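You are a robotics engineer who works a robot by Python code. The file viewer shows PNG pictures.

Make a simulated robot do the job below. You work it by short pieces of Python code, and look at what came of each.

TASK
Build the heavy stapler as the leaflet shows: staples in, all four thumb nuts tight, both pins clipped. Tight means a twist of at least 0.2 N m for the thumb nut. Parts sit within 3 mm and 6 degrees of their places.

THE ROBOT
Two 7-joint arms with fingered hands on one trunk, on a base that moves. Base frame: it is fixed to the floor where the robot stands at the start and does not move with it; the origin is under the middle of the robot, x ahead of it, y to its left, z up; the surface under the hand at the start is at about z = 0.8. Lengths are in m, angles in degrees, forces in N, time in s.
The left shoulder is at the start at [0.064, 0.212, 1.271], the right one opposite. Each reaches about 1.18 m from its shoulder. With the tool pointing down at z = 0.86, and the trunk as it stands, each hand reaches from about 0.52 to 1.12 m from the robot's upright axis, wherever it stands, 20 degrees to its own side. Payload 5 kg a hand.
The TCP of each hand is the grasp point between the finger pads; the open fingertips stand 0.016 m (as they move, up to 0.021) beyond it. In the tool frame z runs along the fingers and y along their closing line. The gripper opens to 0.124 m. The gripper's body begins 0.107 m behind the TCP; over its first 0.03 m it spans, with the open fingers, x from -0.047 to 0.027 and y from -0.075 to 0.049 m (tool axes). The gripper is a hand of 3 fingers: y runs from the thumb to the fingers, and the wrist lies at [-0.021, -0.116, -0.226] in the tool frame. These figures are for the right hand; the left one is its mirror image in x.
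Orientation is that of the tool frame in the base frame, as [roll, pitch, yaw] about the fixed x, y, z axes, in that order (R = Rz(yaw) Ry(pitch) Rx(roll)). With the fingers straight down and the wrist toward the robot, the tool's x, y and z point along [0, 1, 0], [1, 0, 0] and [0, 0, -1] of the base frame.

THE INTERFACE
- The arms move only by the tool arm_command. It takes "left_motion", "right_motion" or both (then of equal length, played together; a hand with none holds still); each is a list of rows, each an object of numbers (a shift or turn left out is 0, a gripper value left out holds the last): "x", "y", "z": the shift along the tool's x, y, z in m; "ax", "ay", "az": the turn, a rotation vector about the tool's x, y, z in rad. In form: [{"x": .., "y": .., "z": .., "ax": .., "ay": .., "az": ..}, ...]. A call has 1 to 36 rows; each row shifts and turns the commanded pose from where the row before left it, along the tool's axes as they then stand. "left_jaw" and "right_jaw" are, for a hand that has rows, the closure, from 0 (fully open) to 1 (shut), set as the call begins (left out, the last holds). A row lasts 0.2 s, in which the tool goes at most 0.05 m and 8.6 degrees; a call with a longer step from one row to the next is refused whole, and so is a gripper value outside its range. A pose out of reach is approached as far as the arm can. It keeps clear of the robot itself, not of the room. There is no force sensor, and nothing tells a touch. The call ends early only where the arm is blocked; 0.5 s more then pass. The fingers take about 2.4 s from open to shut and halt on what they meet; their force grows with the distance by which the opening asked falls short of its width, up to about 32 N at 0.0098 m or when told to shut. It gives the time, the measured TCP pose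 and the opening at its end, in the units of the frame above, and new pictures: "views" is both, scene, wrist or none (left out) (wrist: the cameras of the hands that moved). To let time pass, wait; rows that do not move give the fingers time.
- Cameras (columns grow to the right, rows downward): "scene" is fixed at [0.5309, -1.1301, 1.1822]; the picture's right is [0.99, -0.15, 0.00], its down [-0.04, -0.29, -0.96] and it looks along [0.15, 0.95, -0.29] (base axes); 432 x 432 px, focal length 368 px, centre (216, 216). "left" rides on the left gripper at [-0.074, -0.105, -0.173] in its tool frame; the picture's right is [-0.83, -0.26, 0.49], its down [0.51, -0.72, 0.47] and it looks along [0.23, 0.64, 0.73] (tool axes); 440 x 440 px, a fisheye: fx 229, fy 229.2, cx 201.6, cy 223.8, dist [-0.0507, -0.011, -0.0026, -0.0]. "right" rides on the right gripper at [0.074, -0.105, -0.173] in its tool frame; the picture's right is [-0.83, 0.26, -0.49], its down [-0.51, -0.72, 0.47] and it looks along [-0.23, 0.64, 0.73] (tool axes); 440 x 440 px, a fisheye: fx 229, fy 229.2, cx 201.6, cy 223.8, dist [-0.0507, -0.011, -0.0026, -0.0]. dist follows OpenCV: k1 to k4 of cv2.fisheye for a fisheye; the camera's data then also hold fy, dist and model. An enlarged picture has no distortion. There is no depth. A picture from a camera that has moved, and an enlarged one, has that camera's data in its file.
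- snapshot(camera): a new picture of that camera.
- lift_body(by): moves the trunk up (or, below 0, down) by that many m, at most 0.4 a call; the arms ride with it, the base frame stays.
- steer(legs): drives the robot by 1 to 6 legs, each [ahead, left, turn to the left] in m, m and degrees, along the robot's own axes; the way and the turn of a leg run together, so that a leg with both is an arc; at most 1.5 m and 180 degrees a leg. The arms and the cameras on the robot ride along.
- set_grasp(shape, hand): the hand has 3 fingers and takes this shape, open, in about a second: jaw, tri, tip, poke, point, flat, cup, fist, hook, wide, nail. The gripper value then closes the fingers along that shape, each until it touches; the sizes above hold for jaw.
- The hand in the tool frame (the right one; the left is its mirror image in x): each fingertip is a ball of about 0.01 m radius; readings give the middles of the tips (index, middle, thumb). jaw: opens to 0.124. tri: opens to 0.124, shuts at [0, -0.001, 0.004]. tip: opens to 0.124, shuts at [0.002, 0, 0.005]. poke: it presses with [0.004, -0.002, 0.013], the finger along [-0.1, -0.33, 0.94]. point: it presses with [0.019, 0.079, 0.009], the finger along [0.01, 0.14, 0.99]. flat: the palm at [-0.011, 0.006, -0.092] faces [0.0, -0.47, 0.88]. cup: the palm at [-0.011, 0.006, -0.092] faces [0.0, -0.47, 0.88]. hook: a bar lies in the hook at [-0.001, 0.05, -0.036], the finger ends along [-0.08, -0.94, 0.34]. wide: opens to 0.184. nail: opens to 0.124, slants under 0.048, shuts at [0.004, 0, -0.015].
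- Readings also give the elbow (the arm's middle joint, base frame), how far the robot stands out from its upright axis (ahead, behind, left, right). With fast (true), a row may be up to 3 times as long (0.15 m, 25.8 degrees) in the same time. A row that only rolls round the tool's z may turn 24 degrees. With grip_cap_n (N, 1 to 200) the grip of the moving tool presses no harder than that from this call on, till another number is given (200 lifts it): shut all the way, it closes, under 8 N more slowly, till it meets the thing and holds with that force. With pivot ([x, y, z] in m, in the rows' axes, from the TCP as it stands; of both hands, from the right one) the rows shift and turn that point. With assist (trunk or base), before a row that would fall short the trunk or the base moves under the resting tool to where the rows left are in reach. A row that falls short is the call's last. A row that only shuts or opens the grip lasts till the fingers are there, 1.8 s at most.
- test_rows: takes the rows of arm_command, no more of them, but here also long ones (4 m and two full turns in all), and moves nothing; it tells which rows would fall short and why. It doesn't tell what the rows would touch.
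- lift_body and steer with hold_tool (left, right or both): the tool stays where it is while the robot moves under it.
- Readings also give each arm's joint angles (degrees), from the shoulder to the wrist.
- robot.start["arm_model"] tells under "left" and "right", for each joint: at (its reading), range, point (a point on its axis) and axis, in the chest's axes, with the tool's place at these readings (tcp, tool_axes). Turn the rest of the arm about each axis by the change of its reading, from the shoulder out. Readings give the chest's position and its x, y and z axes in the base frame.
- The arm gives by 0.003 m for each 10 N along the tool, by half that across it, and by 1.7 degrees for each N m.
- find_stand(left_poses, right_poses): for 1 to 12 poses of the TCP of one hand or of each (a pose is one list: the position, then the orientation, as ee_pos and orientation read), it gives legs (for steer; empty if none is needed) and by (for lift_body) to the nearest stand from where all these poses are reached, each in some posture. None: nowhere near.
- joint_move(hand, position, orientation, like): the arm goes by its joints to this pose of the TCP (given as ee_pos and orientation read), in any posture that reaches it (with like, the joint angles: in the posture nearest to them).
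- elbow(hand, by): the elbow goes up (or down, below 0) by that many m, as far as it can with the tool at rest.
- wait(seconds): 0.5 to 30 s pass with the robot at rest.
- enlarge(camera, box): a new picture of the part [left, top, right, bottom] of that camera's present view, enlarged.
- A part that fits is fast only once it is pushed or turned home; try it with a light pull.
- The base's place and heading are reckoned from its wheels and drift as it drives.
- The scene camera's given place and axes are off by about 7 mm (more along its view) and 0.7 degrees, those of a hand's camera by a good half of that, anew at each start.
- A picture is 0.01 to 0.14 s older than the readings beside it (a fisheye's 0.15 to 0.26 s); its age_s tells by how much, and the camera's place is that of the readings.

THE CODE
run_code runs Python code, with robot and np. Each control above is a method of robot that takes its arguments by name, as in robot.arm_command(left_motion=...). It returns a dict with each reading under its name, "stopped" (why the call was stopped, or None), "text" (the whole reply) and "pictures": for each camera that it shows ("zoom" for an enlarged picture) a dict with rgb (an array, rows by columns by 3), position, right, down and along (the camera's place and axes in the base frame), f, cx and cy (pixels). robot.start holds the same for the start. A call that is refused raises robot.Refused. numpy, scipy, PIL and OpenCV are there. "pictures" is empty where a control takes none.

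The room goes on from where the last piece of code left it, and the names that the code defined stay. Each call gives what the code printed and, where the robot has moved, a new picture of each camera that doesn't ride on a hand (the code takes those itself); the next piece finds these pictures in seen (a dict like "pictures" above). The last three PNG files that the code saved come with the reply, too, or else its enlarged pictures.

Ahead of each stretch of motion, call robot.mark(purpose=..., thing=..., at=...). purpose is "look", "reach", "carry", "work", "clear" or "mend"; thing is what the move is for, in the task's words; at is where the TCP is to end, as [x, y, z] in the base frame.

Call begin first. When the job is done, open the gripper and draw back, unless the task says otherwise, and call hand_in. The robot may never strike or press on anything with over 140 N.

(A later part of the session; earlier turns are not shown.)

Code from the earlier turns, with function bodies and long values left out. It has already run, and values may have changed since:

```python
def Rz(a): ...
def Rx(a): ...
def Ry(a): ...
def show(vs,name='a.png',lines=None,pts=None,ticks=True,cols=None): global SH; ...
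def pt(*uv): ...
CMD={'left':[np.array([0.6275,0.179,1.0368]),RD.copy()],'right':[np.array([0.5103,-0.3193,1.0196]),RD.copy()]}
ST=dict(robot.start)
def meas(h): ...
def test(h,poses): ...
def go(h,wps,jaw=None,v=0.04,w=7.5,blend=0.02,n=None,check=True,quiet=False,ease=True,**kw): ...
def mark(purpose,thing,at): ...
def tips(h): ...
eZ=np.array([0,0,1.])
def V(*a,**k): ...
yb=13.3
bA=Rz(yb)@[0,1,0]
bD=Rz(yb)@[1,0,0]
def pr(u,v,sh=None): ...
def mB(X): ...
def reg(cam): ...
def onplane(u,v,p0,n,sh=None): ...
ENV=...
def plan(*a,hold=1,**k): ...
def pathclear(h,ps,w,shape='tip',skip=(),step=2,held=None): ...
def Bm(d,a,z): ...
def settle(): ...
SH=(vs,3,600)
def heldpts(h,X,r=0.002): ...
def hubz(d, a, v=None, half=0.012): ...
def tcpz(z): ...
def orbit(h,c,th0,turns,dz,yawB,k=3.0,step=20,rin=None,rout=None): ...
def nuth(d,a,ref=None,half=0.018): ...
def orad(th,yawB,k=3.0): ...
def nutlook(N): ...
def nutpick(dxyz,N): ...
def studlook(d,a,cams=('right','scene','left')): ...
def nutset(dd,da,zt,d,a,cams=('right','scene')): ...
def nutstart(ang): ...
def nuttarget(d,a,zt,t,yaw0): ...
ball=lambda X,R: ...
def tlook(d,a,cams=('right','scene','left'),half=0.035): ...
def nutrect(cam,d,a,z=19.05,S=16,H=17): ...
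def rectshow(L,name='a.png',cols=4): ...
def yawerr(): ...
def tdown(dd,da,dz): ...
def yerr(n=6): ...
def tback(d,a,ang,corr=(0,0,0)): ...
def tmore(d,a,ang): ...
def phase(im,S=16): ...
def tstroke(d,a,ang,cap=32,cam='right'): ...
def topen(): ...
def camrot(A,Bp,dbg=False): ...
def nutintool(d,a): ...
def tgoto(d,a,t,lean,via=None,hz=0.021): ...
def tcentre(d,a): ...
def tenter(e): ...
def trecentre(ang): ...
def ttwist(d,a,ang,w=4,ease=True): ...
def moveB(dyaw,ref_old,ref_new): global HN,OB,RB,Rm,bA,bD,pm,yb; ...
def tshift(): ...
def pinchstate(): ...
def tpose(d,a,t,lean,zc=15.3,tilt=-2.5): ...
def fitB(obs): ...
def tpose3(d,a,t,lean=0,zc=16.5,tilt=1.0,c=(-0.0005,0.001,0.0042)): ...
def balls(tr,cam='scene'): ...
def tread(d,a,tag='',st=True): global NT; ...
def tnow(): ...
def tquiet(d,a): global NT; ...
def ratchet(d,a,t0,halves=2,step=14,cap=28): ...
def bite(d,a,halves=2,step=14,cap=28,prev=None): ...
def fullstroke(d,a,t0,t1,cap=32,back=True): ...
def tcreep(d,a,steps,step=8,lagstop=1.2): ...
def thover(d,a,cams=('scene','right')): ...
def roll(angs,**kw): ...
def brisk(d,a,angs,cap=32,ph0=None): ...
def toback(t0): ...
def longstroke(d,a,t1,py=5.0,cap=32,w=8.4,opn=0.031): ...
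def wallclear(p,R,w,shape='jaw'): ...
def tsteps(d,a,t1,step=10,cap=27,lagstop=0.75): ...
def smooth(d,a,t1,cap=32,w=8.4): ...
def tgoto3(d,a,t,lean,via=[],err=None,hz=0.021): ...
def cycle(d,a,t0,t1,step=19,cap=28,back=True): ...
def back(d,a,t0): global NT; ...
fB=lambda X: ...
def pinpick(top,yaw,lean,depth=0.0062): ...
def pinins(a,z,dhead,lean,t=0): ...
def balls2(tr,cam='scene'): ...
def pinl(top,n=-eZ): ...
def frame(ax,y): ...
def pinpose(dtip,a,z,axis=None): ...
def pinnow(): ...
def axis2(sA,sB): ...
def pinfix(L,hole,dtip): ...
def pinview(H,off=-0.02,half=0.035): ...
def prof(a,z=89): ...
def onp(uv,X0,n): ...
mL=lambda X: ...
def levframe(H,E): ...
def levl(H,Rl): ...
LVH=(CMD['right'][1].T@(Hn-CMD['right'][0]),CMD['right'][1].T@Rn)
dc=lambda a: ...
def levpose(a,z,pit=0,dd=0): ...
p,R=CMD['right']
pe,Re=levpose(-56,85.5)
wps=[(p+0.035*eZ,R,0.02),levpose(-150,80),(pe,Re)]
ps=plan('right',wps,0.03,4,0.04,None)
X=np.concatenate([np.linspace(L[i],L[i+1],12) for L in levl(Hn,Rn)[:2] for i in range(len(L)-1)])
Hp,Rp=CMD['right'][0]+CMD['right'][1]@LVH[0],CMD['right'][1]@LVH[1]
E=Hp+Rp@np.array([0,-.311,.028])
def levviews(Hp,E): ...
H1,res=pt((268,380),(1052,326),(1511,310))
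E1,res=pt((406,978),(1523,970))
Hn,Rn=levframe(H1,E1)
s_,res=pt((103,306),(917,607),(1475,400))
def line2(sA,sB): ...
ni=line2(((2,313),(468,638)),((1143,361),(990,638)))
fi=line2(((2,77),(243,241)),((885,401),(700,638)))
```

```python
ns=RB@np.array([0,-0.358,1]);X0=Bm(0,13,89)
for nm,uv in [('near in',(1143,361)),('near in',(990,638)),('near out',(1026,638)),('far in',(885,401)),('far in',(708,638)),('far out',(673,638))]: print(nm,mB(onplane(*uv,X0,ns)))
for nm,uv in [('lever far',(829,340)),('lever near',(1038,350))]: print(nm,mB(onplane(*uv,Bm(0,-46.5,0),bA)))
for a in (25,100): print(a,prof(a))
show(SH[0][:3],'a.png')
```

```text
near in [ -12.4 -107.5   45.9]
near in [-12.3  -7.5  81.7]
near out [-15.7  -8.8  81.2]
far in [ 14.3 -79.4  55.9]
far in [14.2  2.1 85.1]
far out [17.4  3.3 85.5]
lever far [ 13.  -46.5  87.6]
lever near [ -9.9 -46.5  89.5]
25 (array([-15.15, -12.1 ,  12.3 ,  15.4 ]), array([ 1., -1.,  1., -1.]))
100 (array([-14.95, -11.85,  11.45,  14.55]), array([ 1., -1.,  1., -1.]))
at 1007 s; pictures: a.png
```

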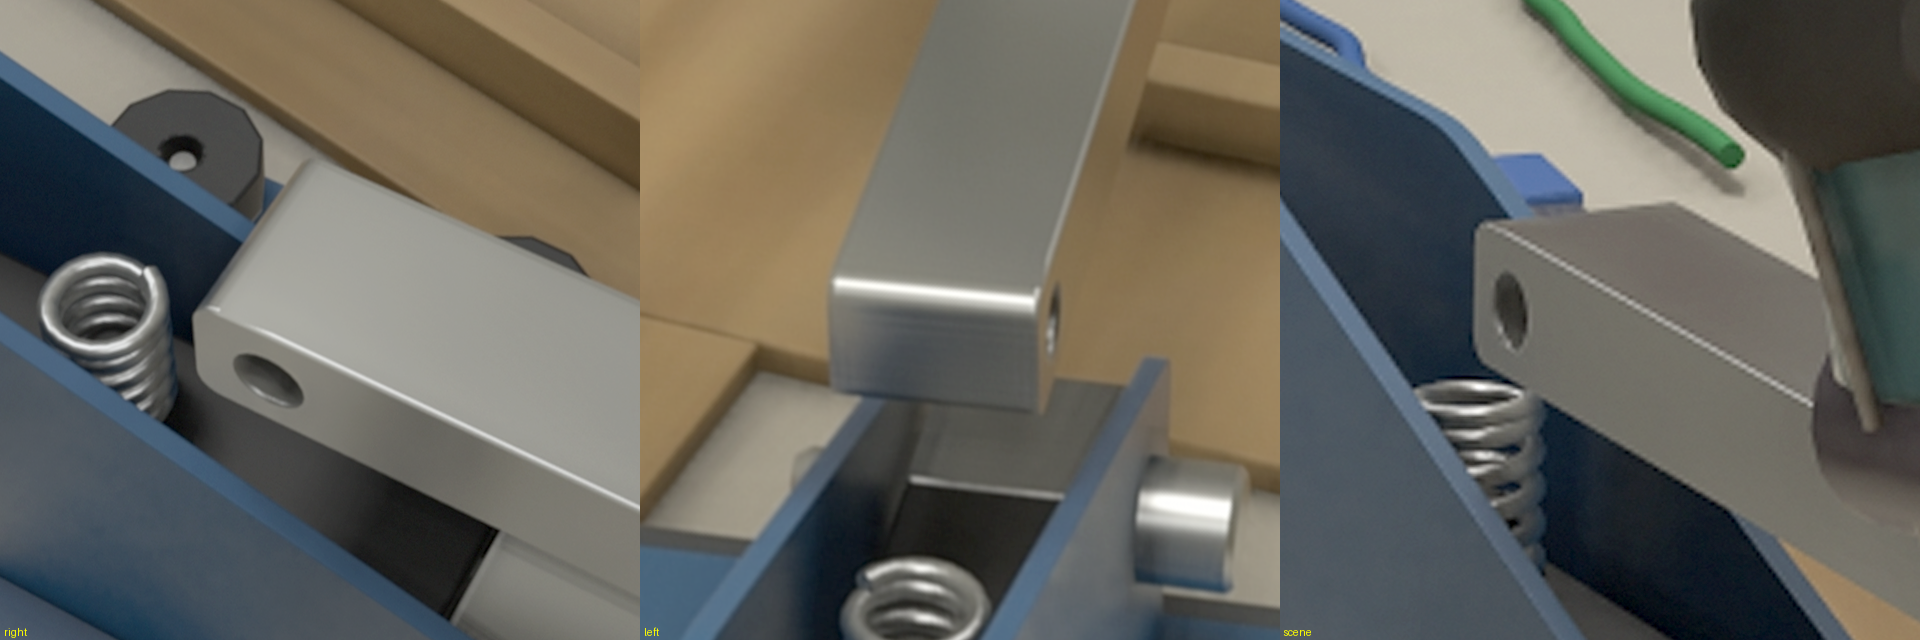

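```python
Hn=Hn-0.0001*bD
LVH=(CMD['right'][1].T@(Hn-CMD['right'][0]),CMD['right'][1].T@Rn)
wps=[(*levpose(-46,84.8),0.005),(*levpose(-10,84.5),0.009),(*levpose(85,84.0,-0.6),0.015)]
mark('carry','lever',wps[-1][0])
go('right',wps,blend=0.005,grip_cap_n=22)
settle();reg('right');reg('left')
Hp,Rp=CMD['right'][0]+CMD['right'][1]@LVH[0],CMD['right'][1]@LVH[1]
Gp=CMD['right'][0]
vs=[V('right',Hp,0.05,640),V('left',Hp+0.015*bA,0.04,640),V('scene',Hp,0.04,640),V('right',Gp+0.01*bA,0.04,640),V('left',Gp+0.01*bA,0.04,640),V('scene',Gp+0.01*bA,0.04,640)]
show(vs,'a.png',lines=levl(Hp,Rp)[:2])
```

```text
right t=1010.4 cmd [ 0.6292 -0.1897  0.9126] meas-cmd mm [ 2.6  5.8 -2.4] deg [ 0.48  0.41 -0.41] w 0.0154 q [103.5, 62.1, -95.7, 126.1, 45.1, -58.1, 56.9]
right leaf pts 98 true-cmd mm [ 2.   4.2 -1.1] deg [ 0.55  0.3  -0.32]
left leaf pts 115 true-cmd mm [-0.3 -1.2  0.4] deg [ 0.28  0.14 -0.36]
at 1011 s; pictures: scene, a.png
```

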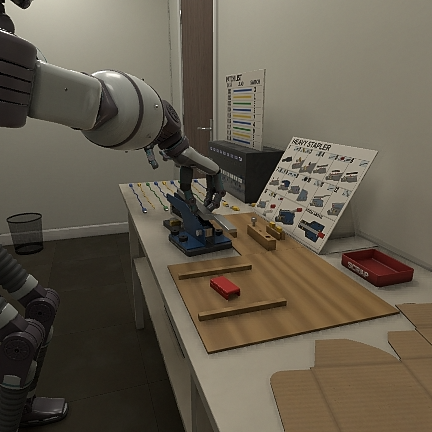

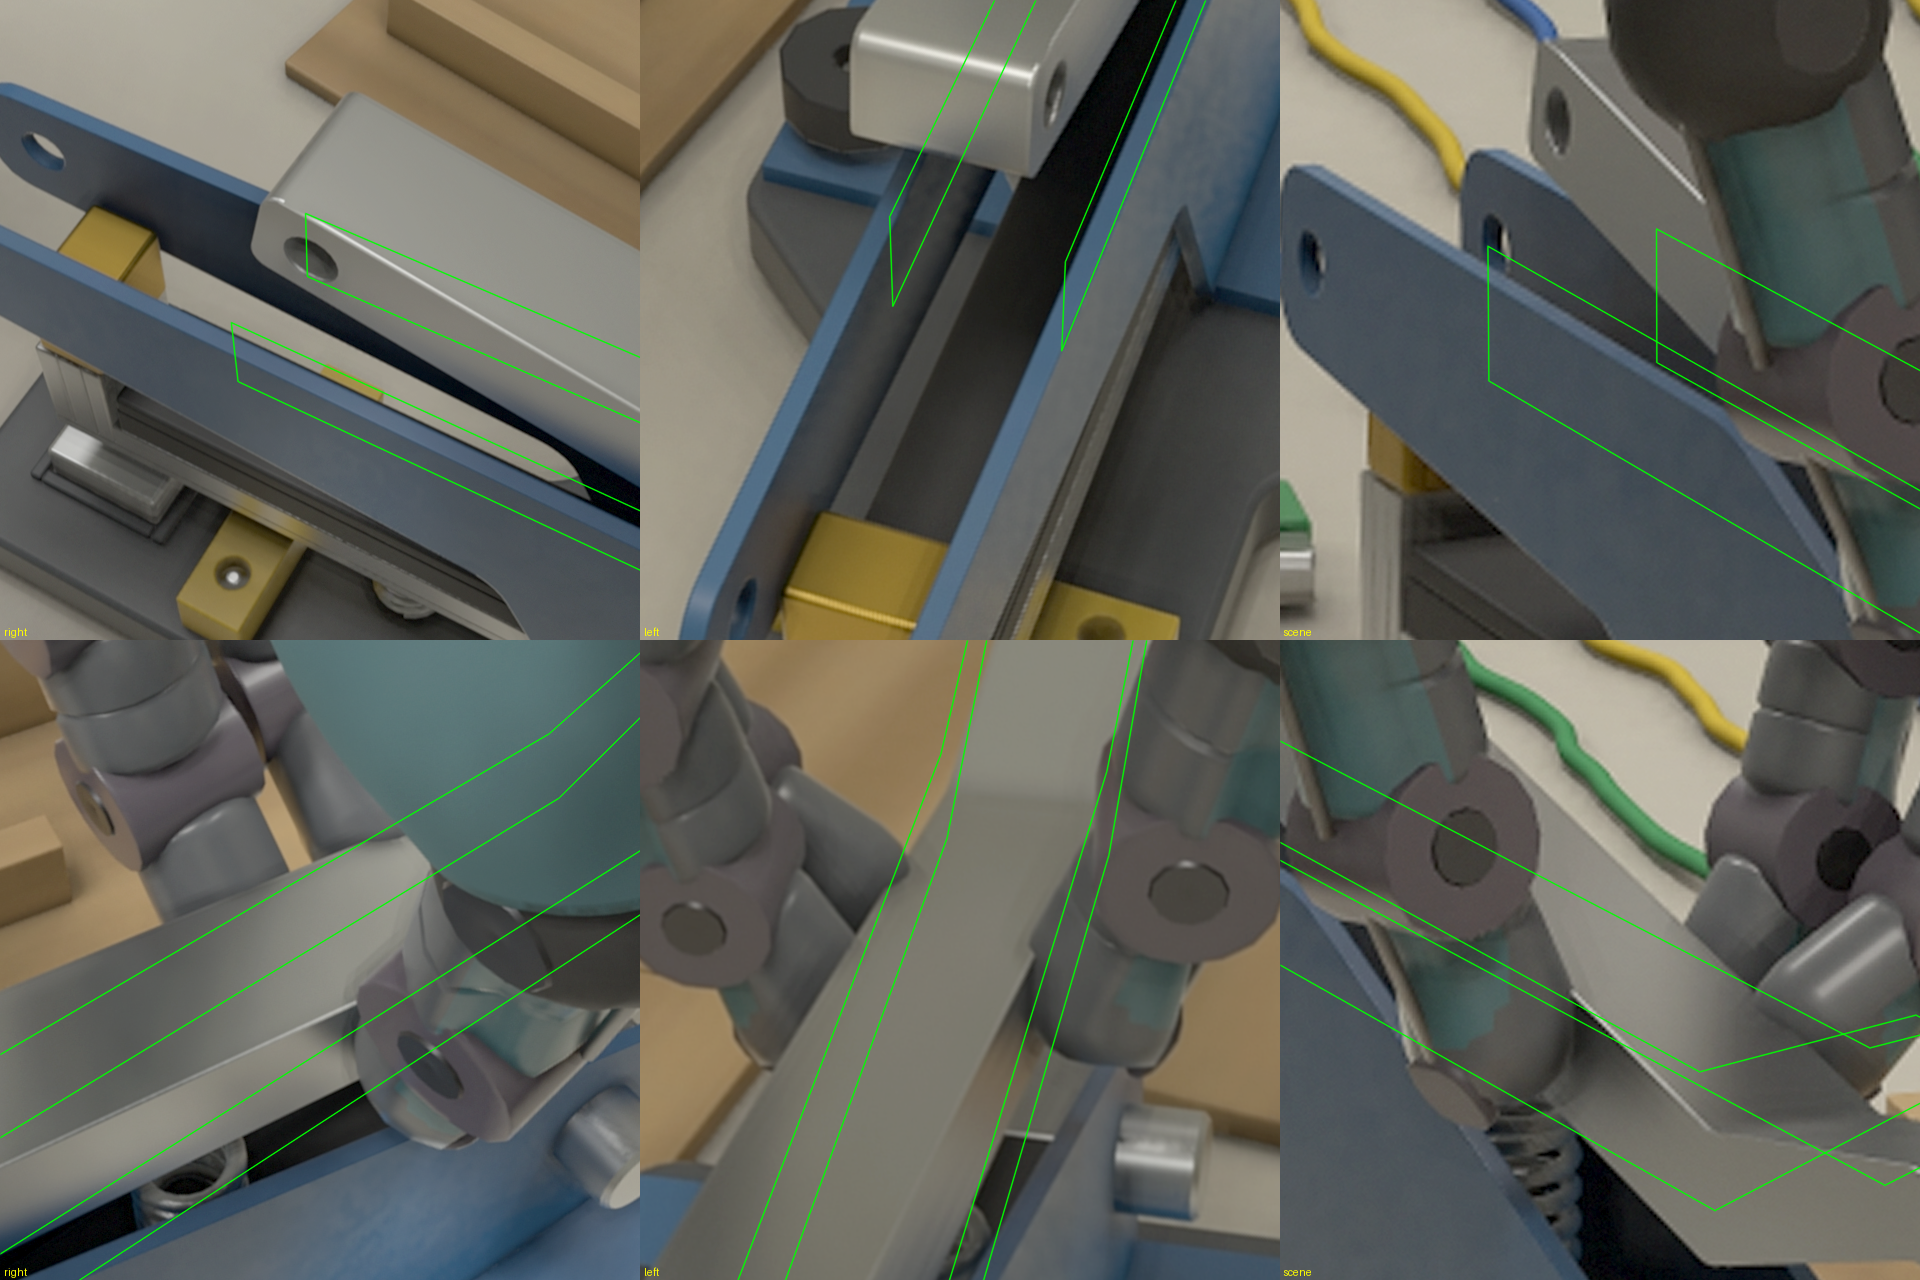

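```python
H1,res=pt((311,259),(1056,95),(1557,120));print('hole',mB(H1),res)
b1,res=pt((1092,801),(1718,1131));print('bend',mB(b1),res)
print(ST['right_fingertips'],mB(tips('right')))
E=H1+(b1-H1)/np.linalg.norm(b1-H1)*0.311+0.015*eZ
show([V('right',E,0.04,640),V('left',E,0.04,640),V('scene',E,0.04,640),V('right',Bm(0,13,89),0.04,640),V('left',Bm(0,13,89),0.04,640),V('scene',Bm(0,-30,65),0.04,640)],'a.png')
```

```text
hole [ -6.7  83.2 110.3] [0.0003, 0.0003, 0.0003]
bend [  -8.9 -100.1   87.4] [0.0005, 0.0005]
[[0.0076, 0.0172, 0.005], [-0.0145, 0.0178, 0.0054], [0.0003, -0.0205, 0.0035]] [[ 21.4 -47.8  86.8]
 [ 21.6 -69.9  86.9]
 [-16.4 -54.5  88.6]]
at 1011 s; pictures: a.png
```

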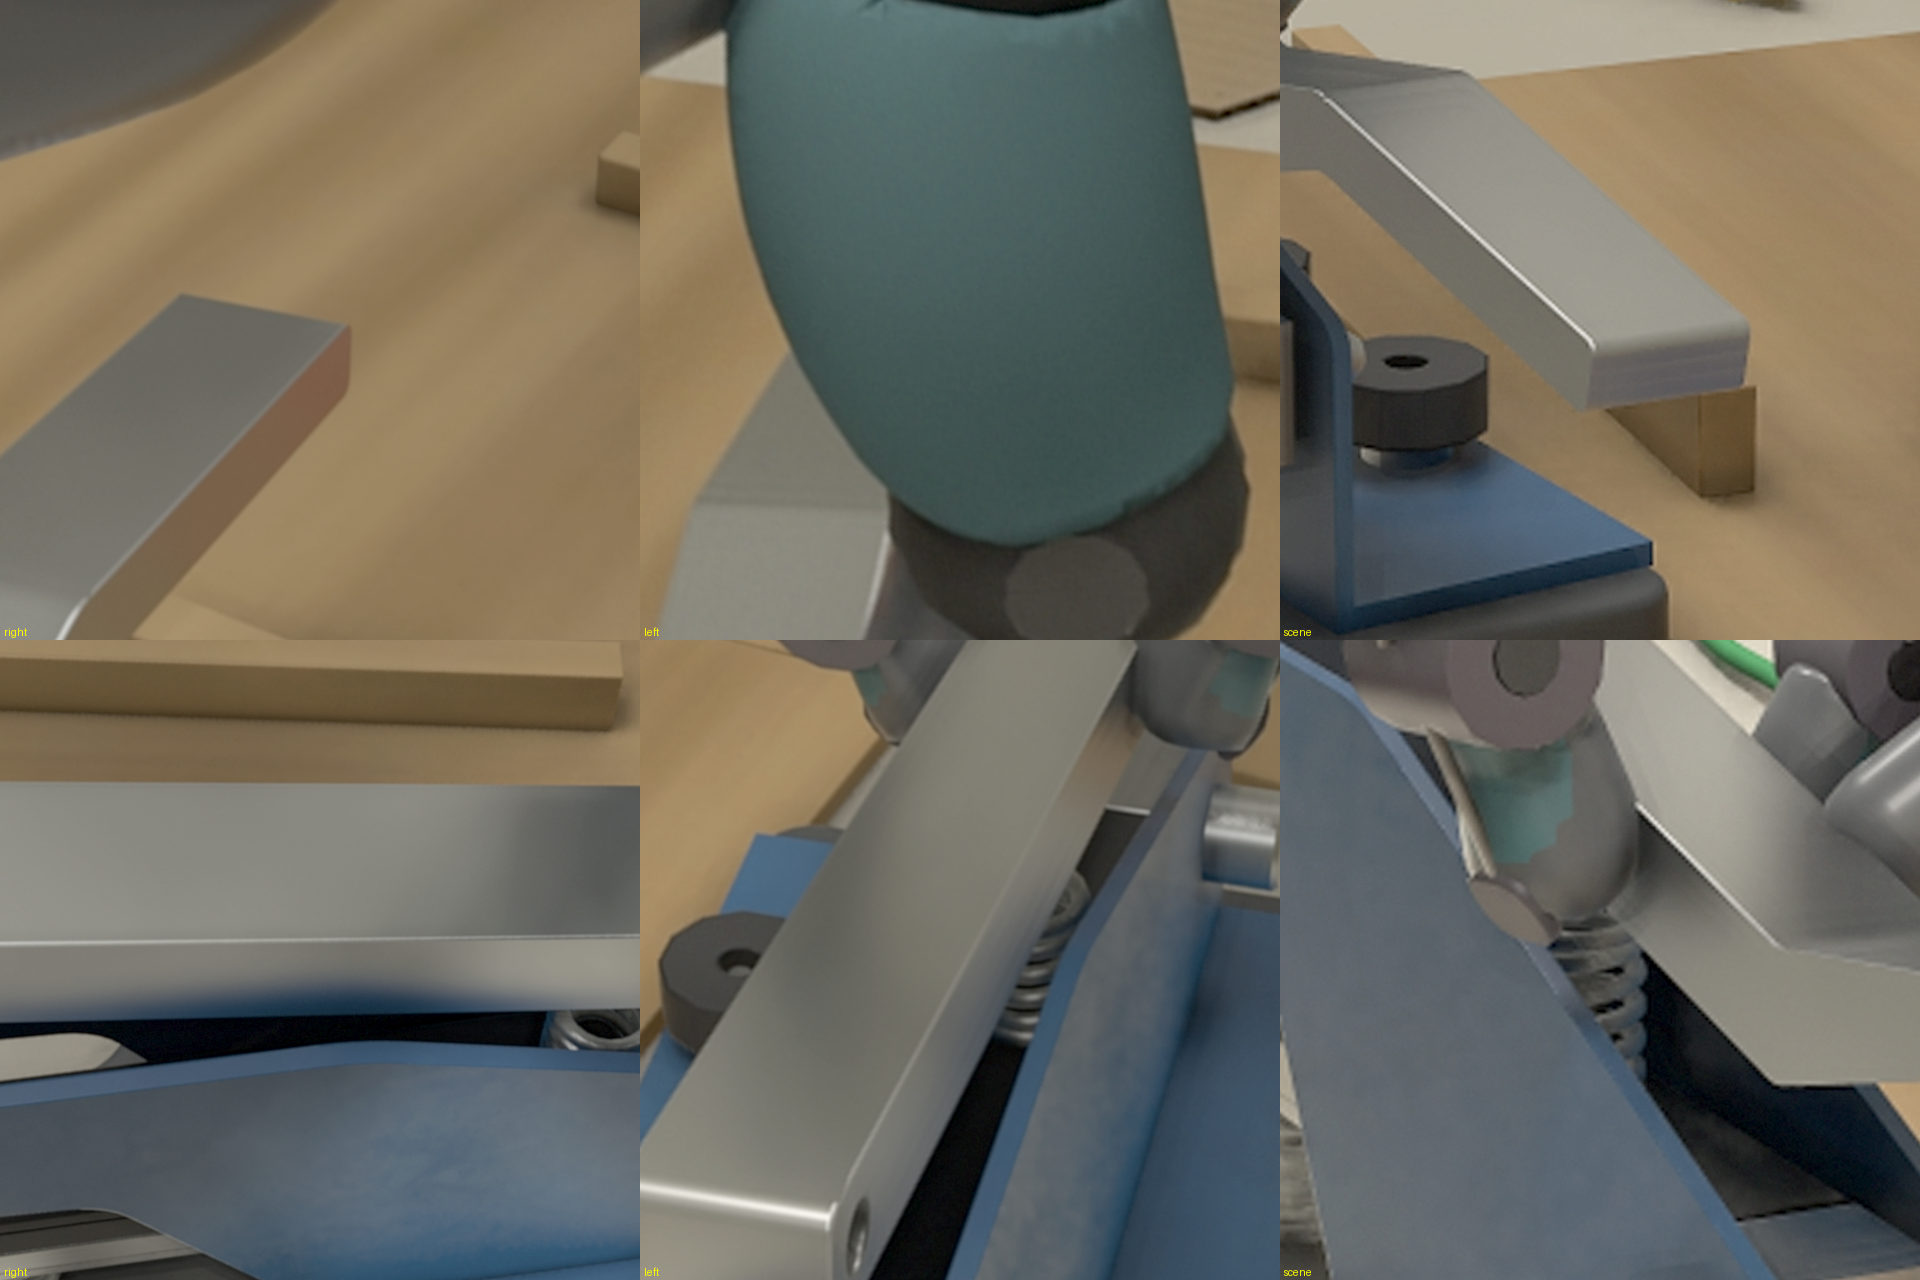

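```python
E1,res=pt((348,327),(1592,346));print('end',mB(E1),res)
E2,res=pt((181,294),(1746,322));print('endfar',mB(E2),res)
Hn,Rn=levframe(H1,E1);print(mB(Hn))
pit=np.degrees(np.arcsin(Rn[2,1]))
LVH=(CMD['right'][1].T@(Hn-CMD['right'][0]),CMD['right'][1].T@Rn)
q,Rq=levpose(mB(Hn)[1],mB(Hn)[2]+2,pit,0.0)
print(mB(q)-mB(CMD['right'][0]))
mark('mend','lever',q)
go('right',[(q,Rq)],v=0.0015,w=0.6,grip_cap_n=22)
settle();reg('right');reg('left')
def levnow(): return CMD['right'][0]+CMD['right'][1]@LVH[0],CMD['right'][1]@LVH[1]
Hp,Rp=levnow();E=Hp+Rp@np.array([0,-.311,.028])
vs=levviews(Hp,E);vs[4]=V('left',Bm(0,13,89),0.035,640)
show(vs,'a.png')
```

```text
end [ -13.2 -228.1   84.6] [0.0, 0.0]
endfar [   9.6 -228.2   84. ] [0.0003, 0.0003]
lever yaw-yb -1.19 pitch(nose up) 9.92 len 312.4
[  4.8  82.9 110.3]
[-1.3 -0.2  1.9]
right t=1012.0 cmd [ 0.628  -0.1902  0.9146] meas-cmd mm [ 1.2  3.6 -3. ] deg [ 0.11 -0.04 -0.08] w 0.0153 q [103.6, 62.6, -95.8, 126.2, 45.5, -57.2, 54.9]
right leaf pts 94 true-cmd mm [ 1.8  4.1 -2.2] deg [ 0.16  0.02 -0.14]
left leaf pts 115 true-cmd mm [-0.1 -1.2  0.5] deg [ 0.27  0.15 -0.36]
at 1013 s; pictures: scene, a.png
```

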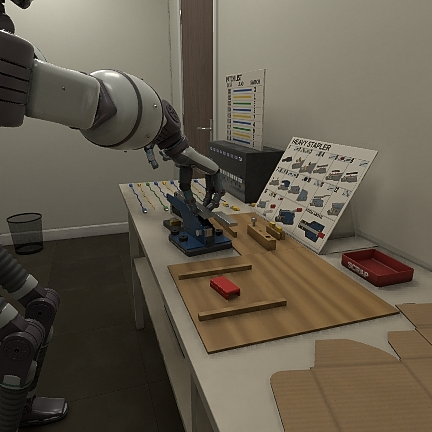

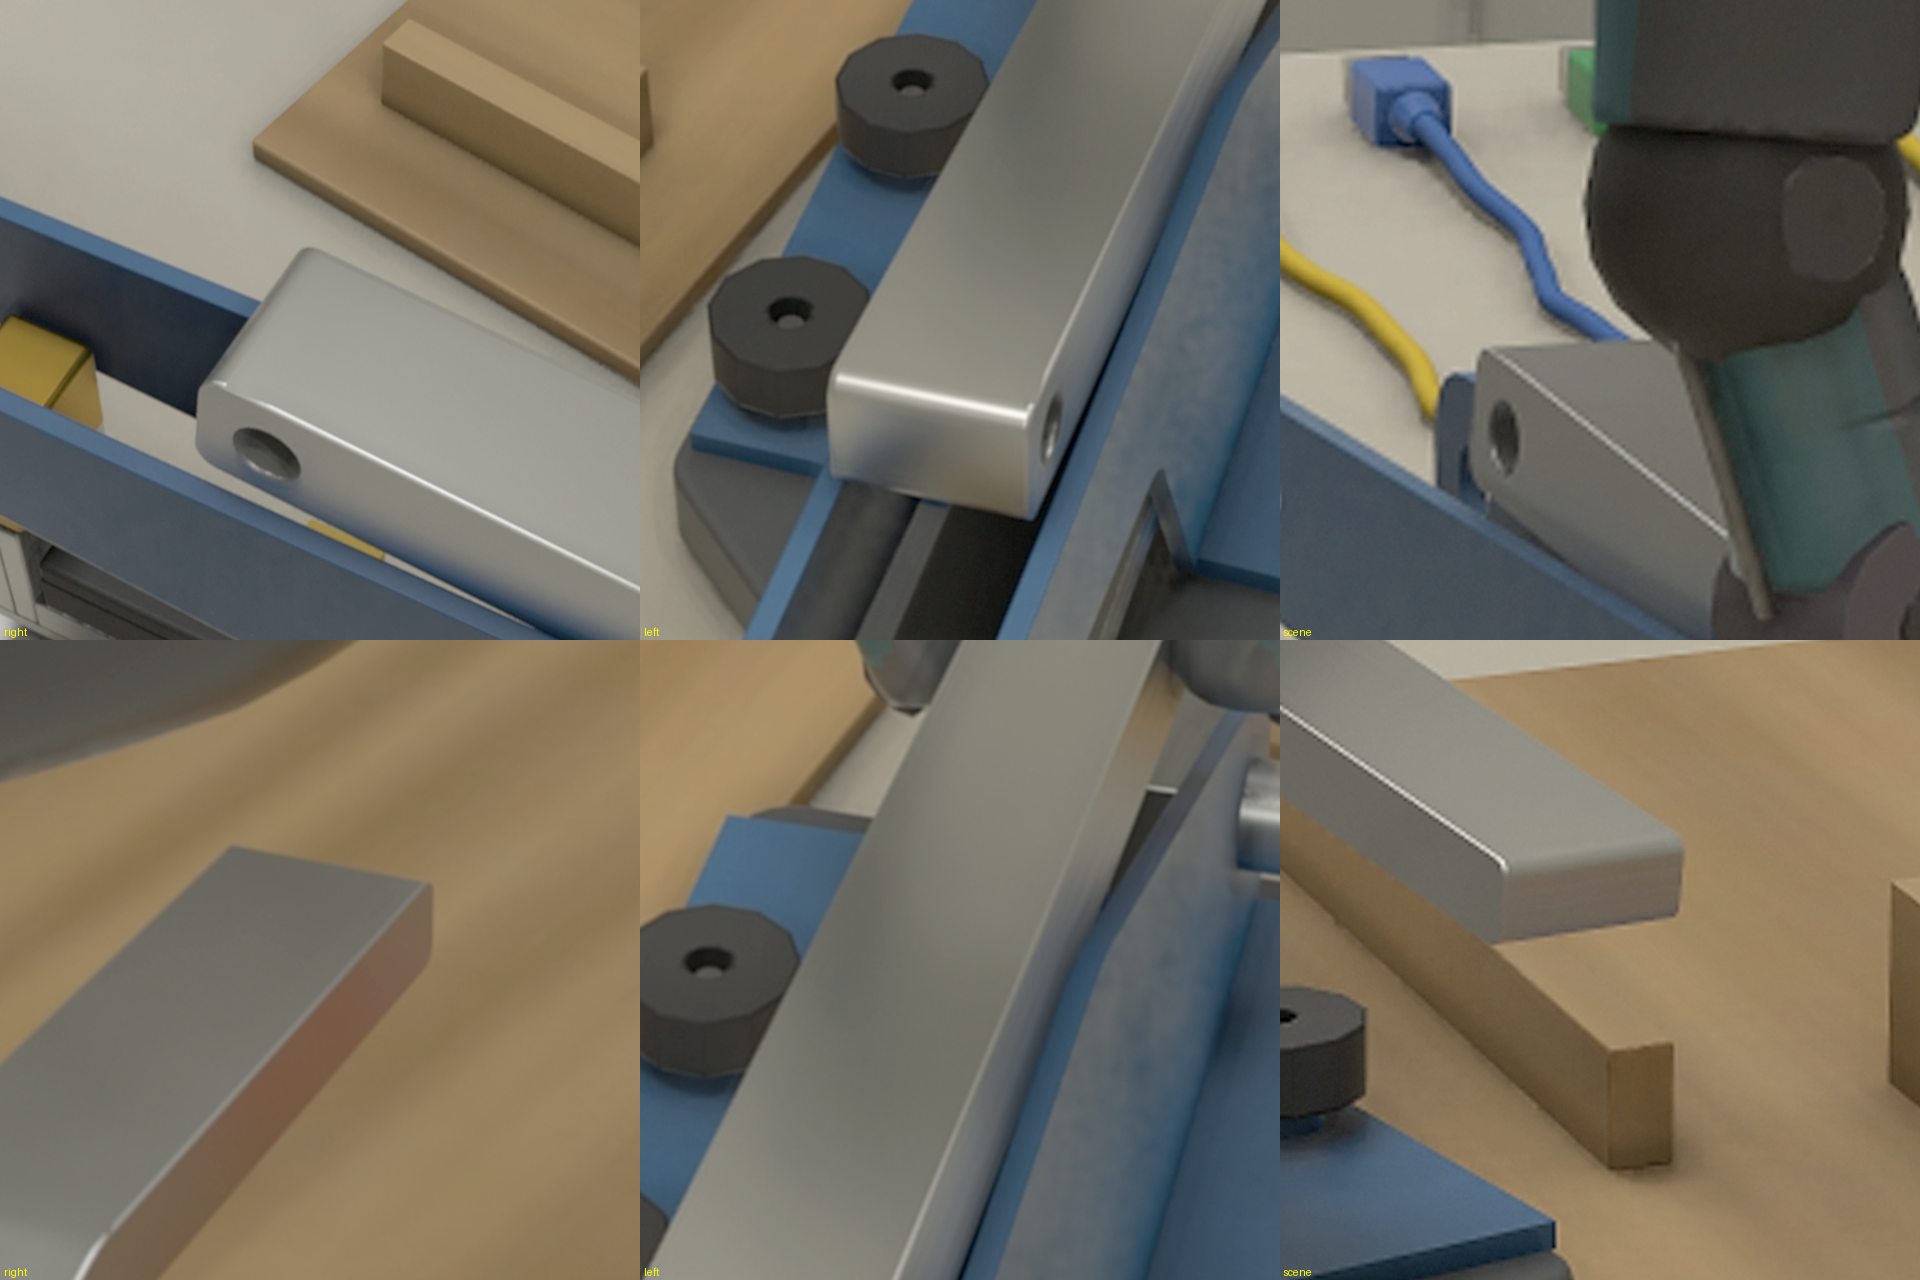

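```python
H1,res=pt((267,454),(1051,427),(1504,437));print('hole',mB(H1),res)
E1,res=pt((430,885),(1504,863));print('end',mB(E1),res)
E2,res=pt((231,846),(1681,842));print('endfar',mB(E2),res)
Hn,Rn=levframe(H1,E1);print(mB(Hn))
Xf=Hn+0.0087*Rn[:,1]
for nm,uv in [('far top',(830,395)),('far bot',(832,465)),('near top',(1032,425)),('near bot',(1029,505))]: print(nm,mB(onplane(*uv,Xf,Rn[:,1])))
for nm,uv in [('near top',(1506,875)),('near bot',(1500,935)),('far top',(1684,855)),('far bot',(1679,905))]: print(nm,mB(onplane(*uv,E1,Rn[:,1])))
print(ST['right_fingertips'],mB(tips('right')))
show(vs,'a.png',lines=levl(Hn,Rn))
```

```text
hole [-11.2  83.9  99.9] [0.0001, 0.0, 0.0001]
end [ -11.1 -228.3   99.4] [0.0003, 0.0003]
endfar [  11.9 -228.3   98.2] [0.0001, 0.0001]
lever yaw-yb 0.02 pitch(nose up) 5.29 len 312.2
[ 0.3 83.9 99.9]
far top [ 11.8  92.1 105.7]
far bot [11.6 93.  95.5]
near top [-11.2  91.9 108.2]
near bot [-11.4  92.9  96.5]
near top [ -10.5 -228.2   98.1]
near bot [ -10.9 -227.5   91.2]
far top [  12.3 -228.    96.4]
far bot [  12.1 -227.5   90.5]
[[0.0076, 0.0172, 0.005], [-0.0146, 0.0161, 0.0053], [0.0008, -0.0195, 0.0047]] [[ 18.2 -48.7  88.4]
 [ 17.5 -70.9  88.9]
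 [-18.4 -56.1  88.9]]
at 1013 s; pictures: a.png
```

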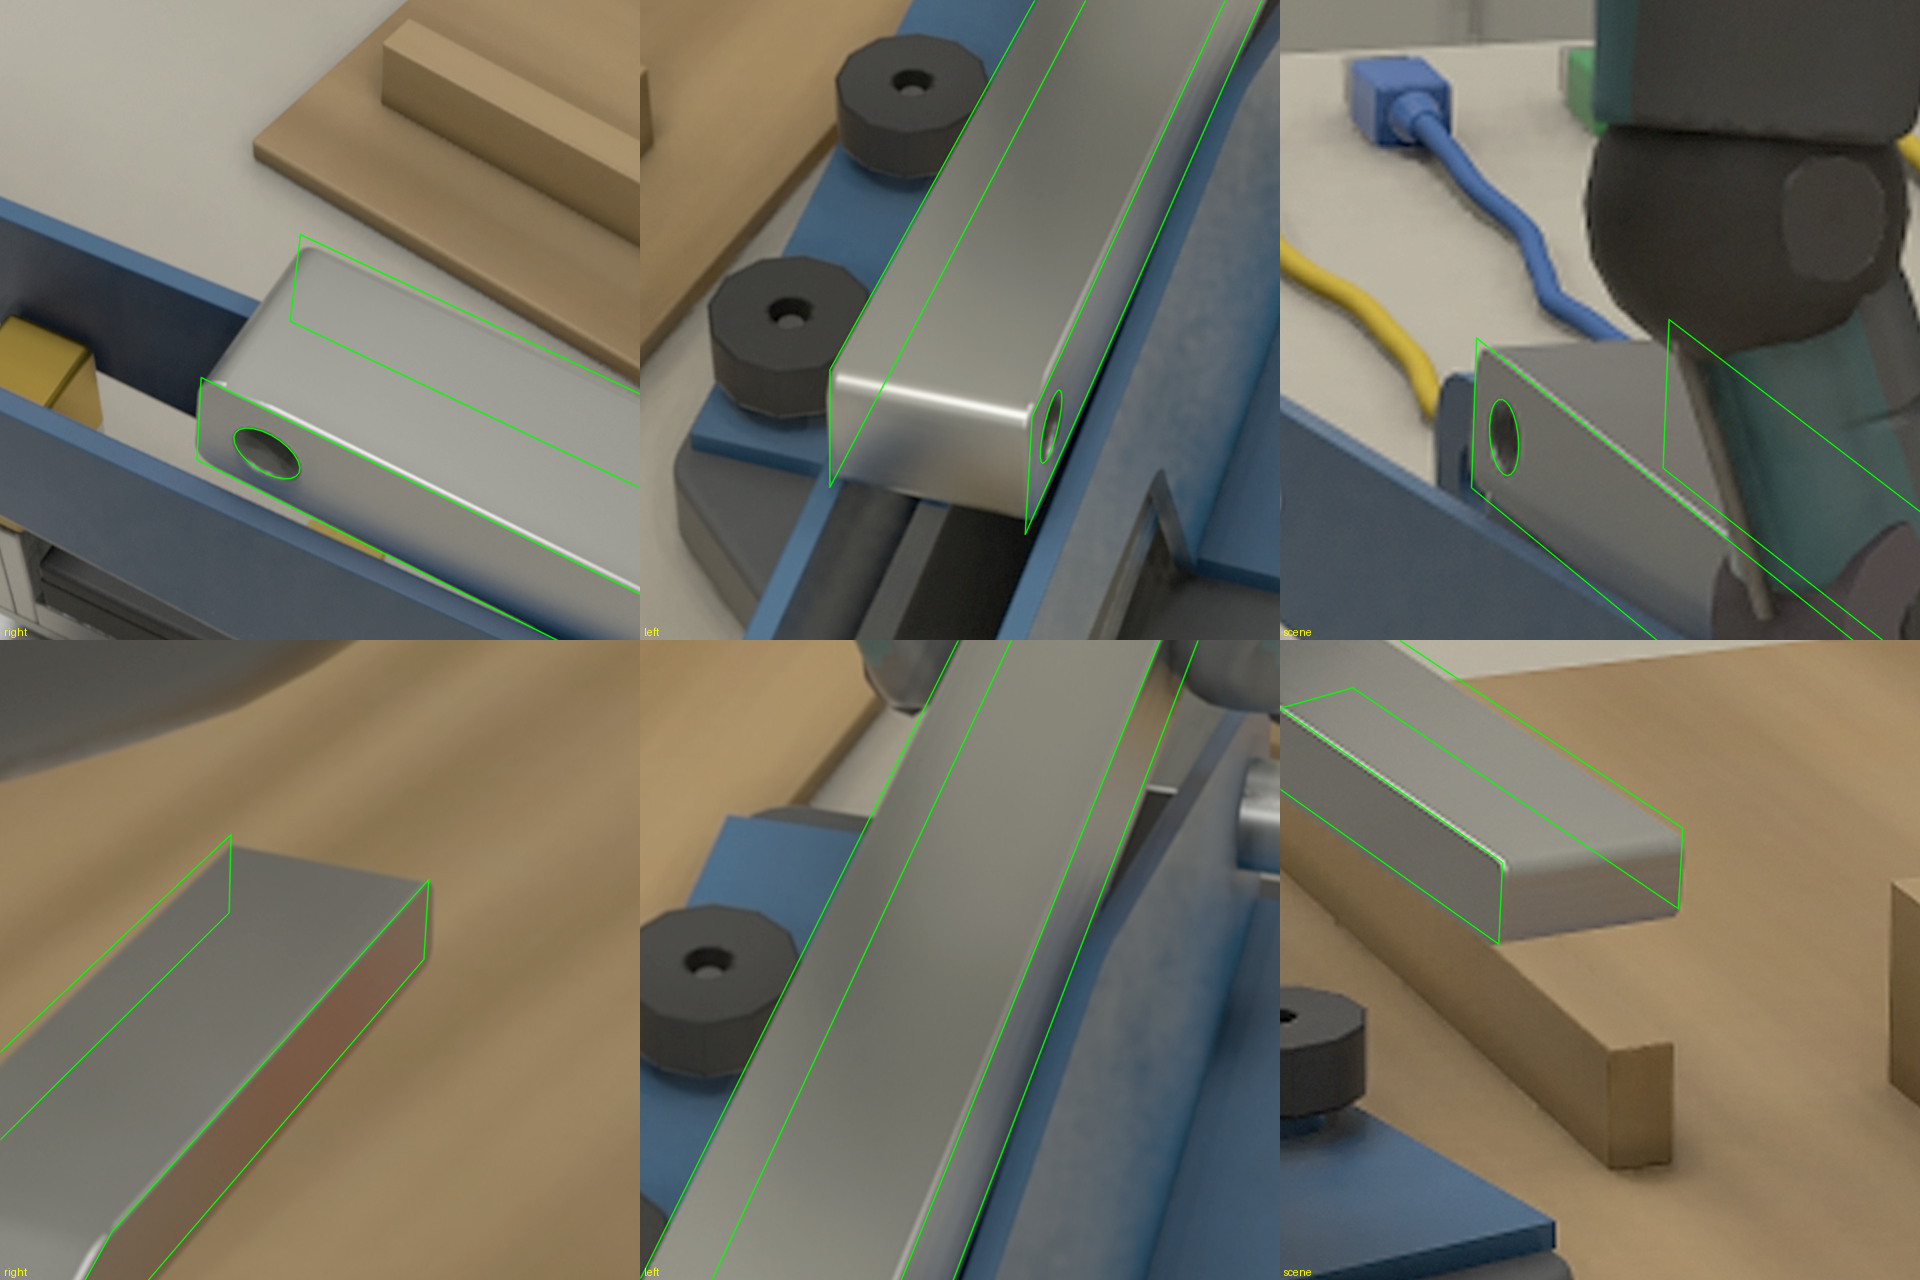

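```python
Rn2=Rn@Ry(2.7);Hn2=H1+0.0115*Rn2[:,0]
LVH=(CMD['right'][1].T@(Hn2-CMD['right'][0]),CMD['right'][1].T@Rn2)
wps=[levpose(84,96,4.0),levpose(84,82.5,-1.2)]
mark('carry','lever',wps[-1][0])
go('right',wps,v=0.003,w=0.8,blend=0.001,grip_cap_n=22)
settle();reg('right');reg('left')
Hp,Rp=levnow();E=Hp+Rp@np.array([0,-.311,.028])
vs=levviews(Hp,E);vs[4]=V('left',Bm(0,-20,89),0.04,640)
show(vs,'a.png',lines=levl(Hp,Rp)[:2])
```

```text
right t=1015.2 cmd [ 0.6274 -0.1898  0.9138] meas-cmd mm [ 1.2  4.6 -2.7] deg [ 0.09  0.08 -0.22] w 0.0153 q [102.6, 61.1, -96.1, 128.7, 36.9, -62.5, 57.4]
right leaf pts 90 true-cmd mm [ 2.1  4.1 -2.1] deg [ 0.11  0.1  -0.02]
left leaf pts 115 true-cmd mm [-0.1 -1.4  0.4] deg [ 0.28  0.15 -0.37]
at 1016 s; pictures: scene, a.png
```

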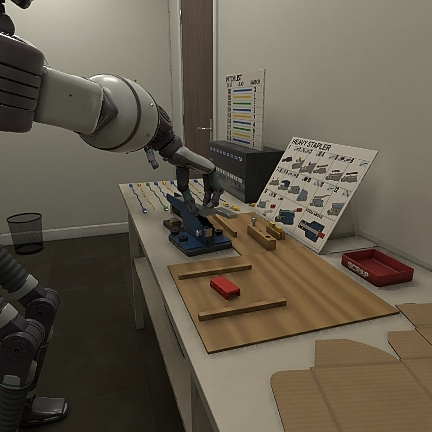

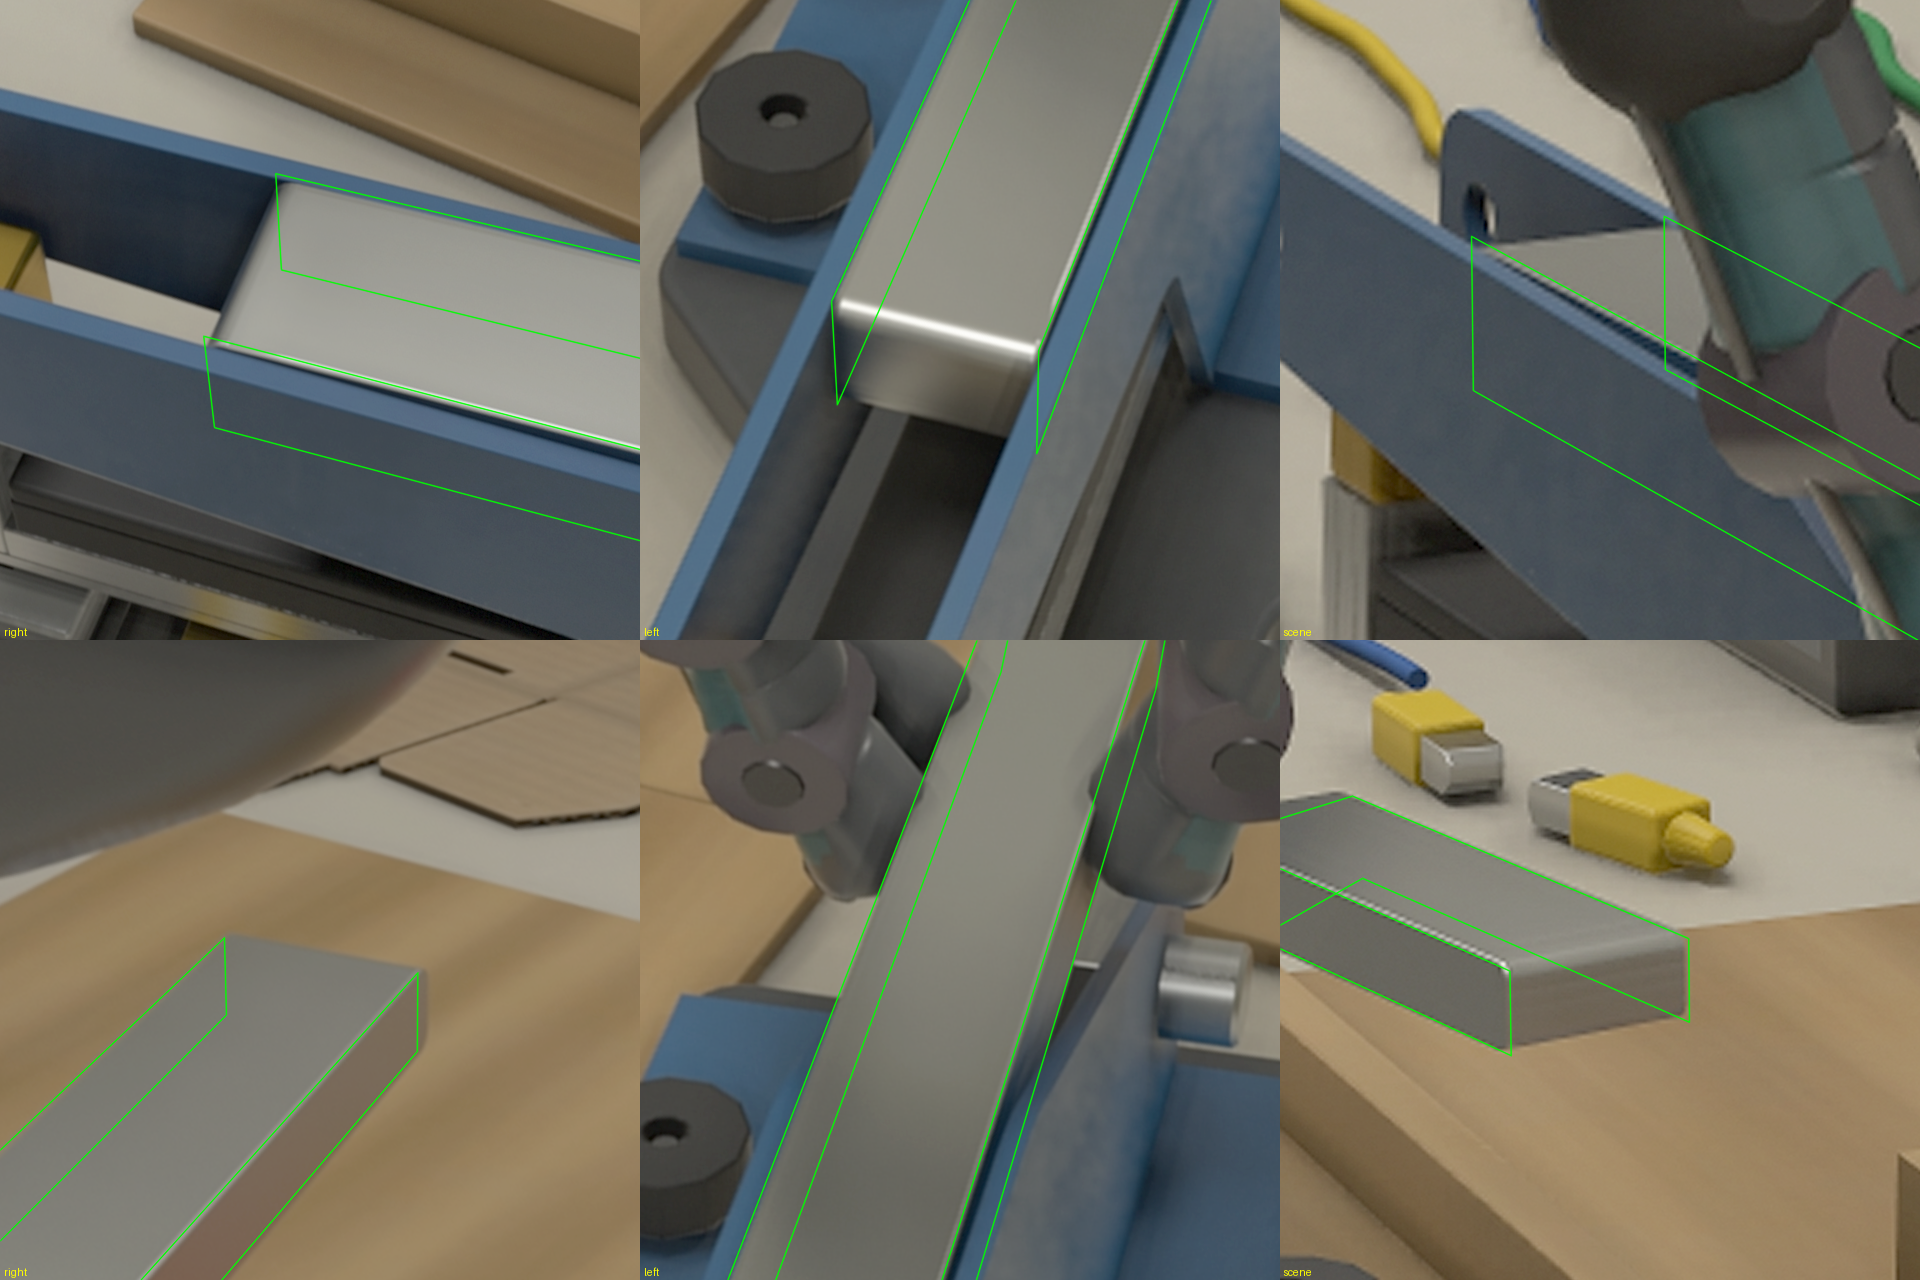

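```python
wps=[levpose(104,82.5,-2.4),levpose(124,82,-4.6)]
ps=plan('right',wps,0.005,1,0.002,None);_=pathclear('right',ps,0.021,'jaw',step=1)
mark('carry','lever',wps[-1][0])
m0=meas('right')[0]-CMD['right'][0]
go('right',wps,v=0.005,w=1,blend=0.002,grip_cap_n=22)
settle();reg('right');reg('left')
Hp,Rp=levnow();E=Hp+Rp@np.array([0,-.311,.028])
vs=levviews(Hp,E);vs[4]=V('left',Bm(0,-10,89),0.04,640);vs[3]=V('scene',Bm(0,-10,85),0.04,640)
show(vs,'a.png',lines=levl(Hp,Rp)[:2]);print(mB(tips('right')))
```

```text
right 11 rows; ik err 0.0 end q [ 93.  57. -85. 132.  34. -74.  55.] cam 106 [('plateB', (6.8, 9)), ('plateA', (11.0, 9)), ('spring2', (17.0, 4))]
right t=1018.3 cmd [ 0.613  -0.1514  0.9218] meas-cmd mm [ 2.6  4.2 -2.6] deg [ 0.35  0.24 -0.25] w 0.0153 q [102.3, 55.8, -96.1, 131.0, 33.9, -70.7, 61.2]
right leaf pts 79 true-cmd mm [ 2.5  4.5 -2. ] deg [ 0.41  0.13 -0.19]
left leaf pts 115 true-cmd mm [-0.1 -1.3  0.4] deg [ 0.28  0.14 -0.37]
[[ 19.   -7.8  95.3]
 [ 20.7 -30.5 100.1]
 [-18.1 -16.   95.9]]
at 1019 s; pictures: scene, a.png
```

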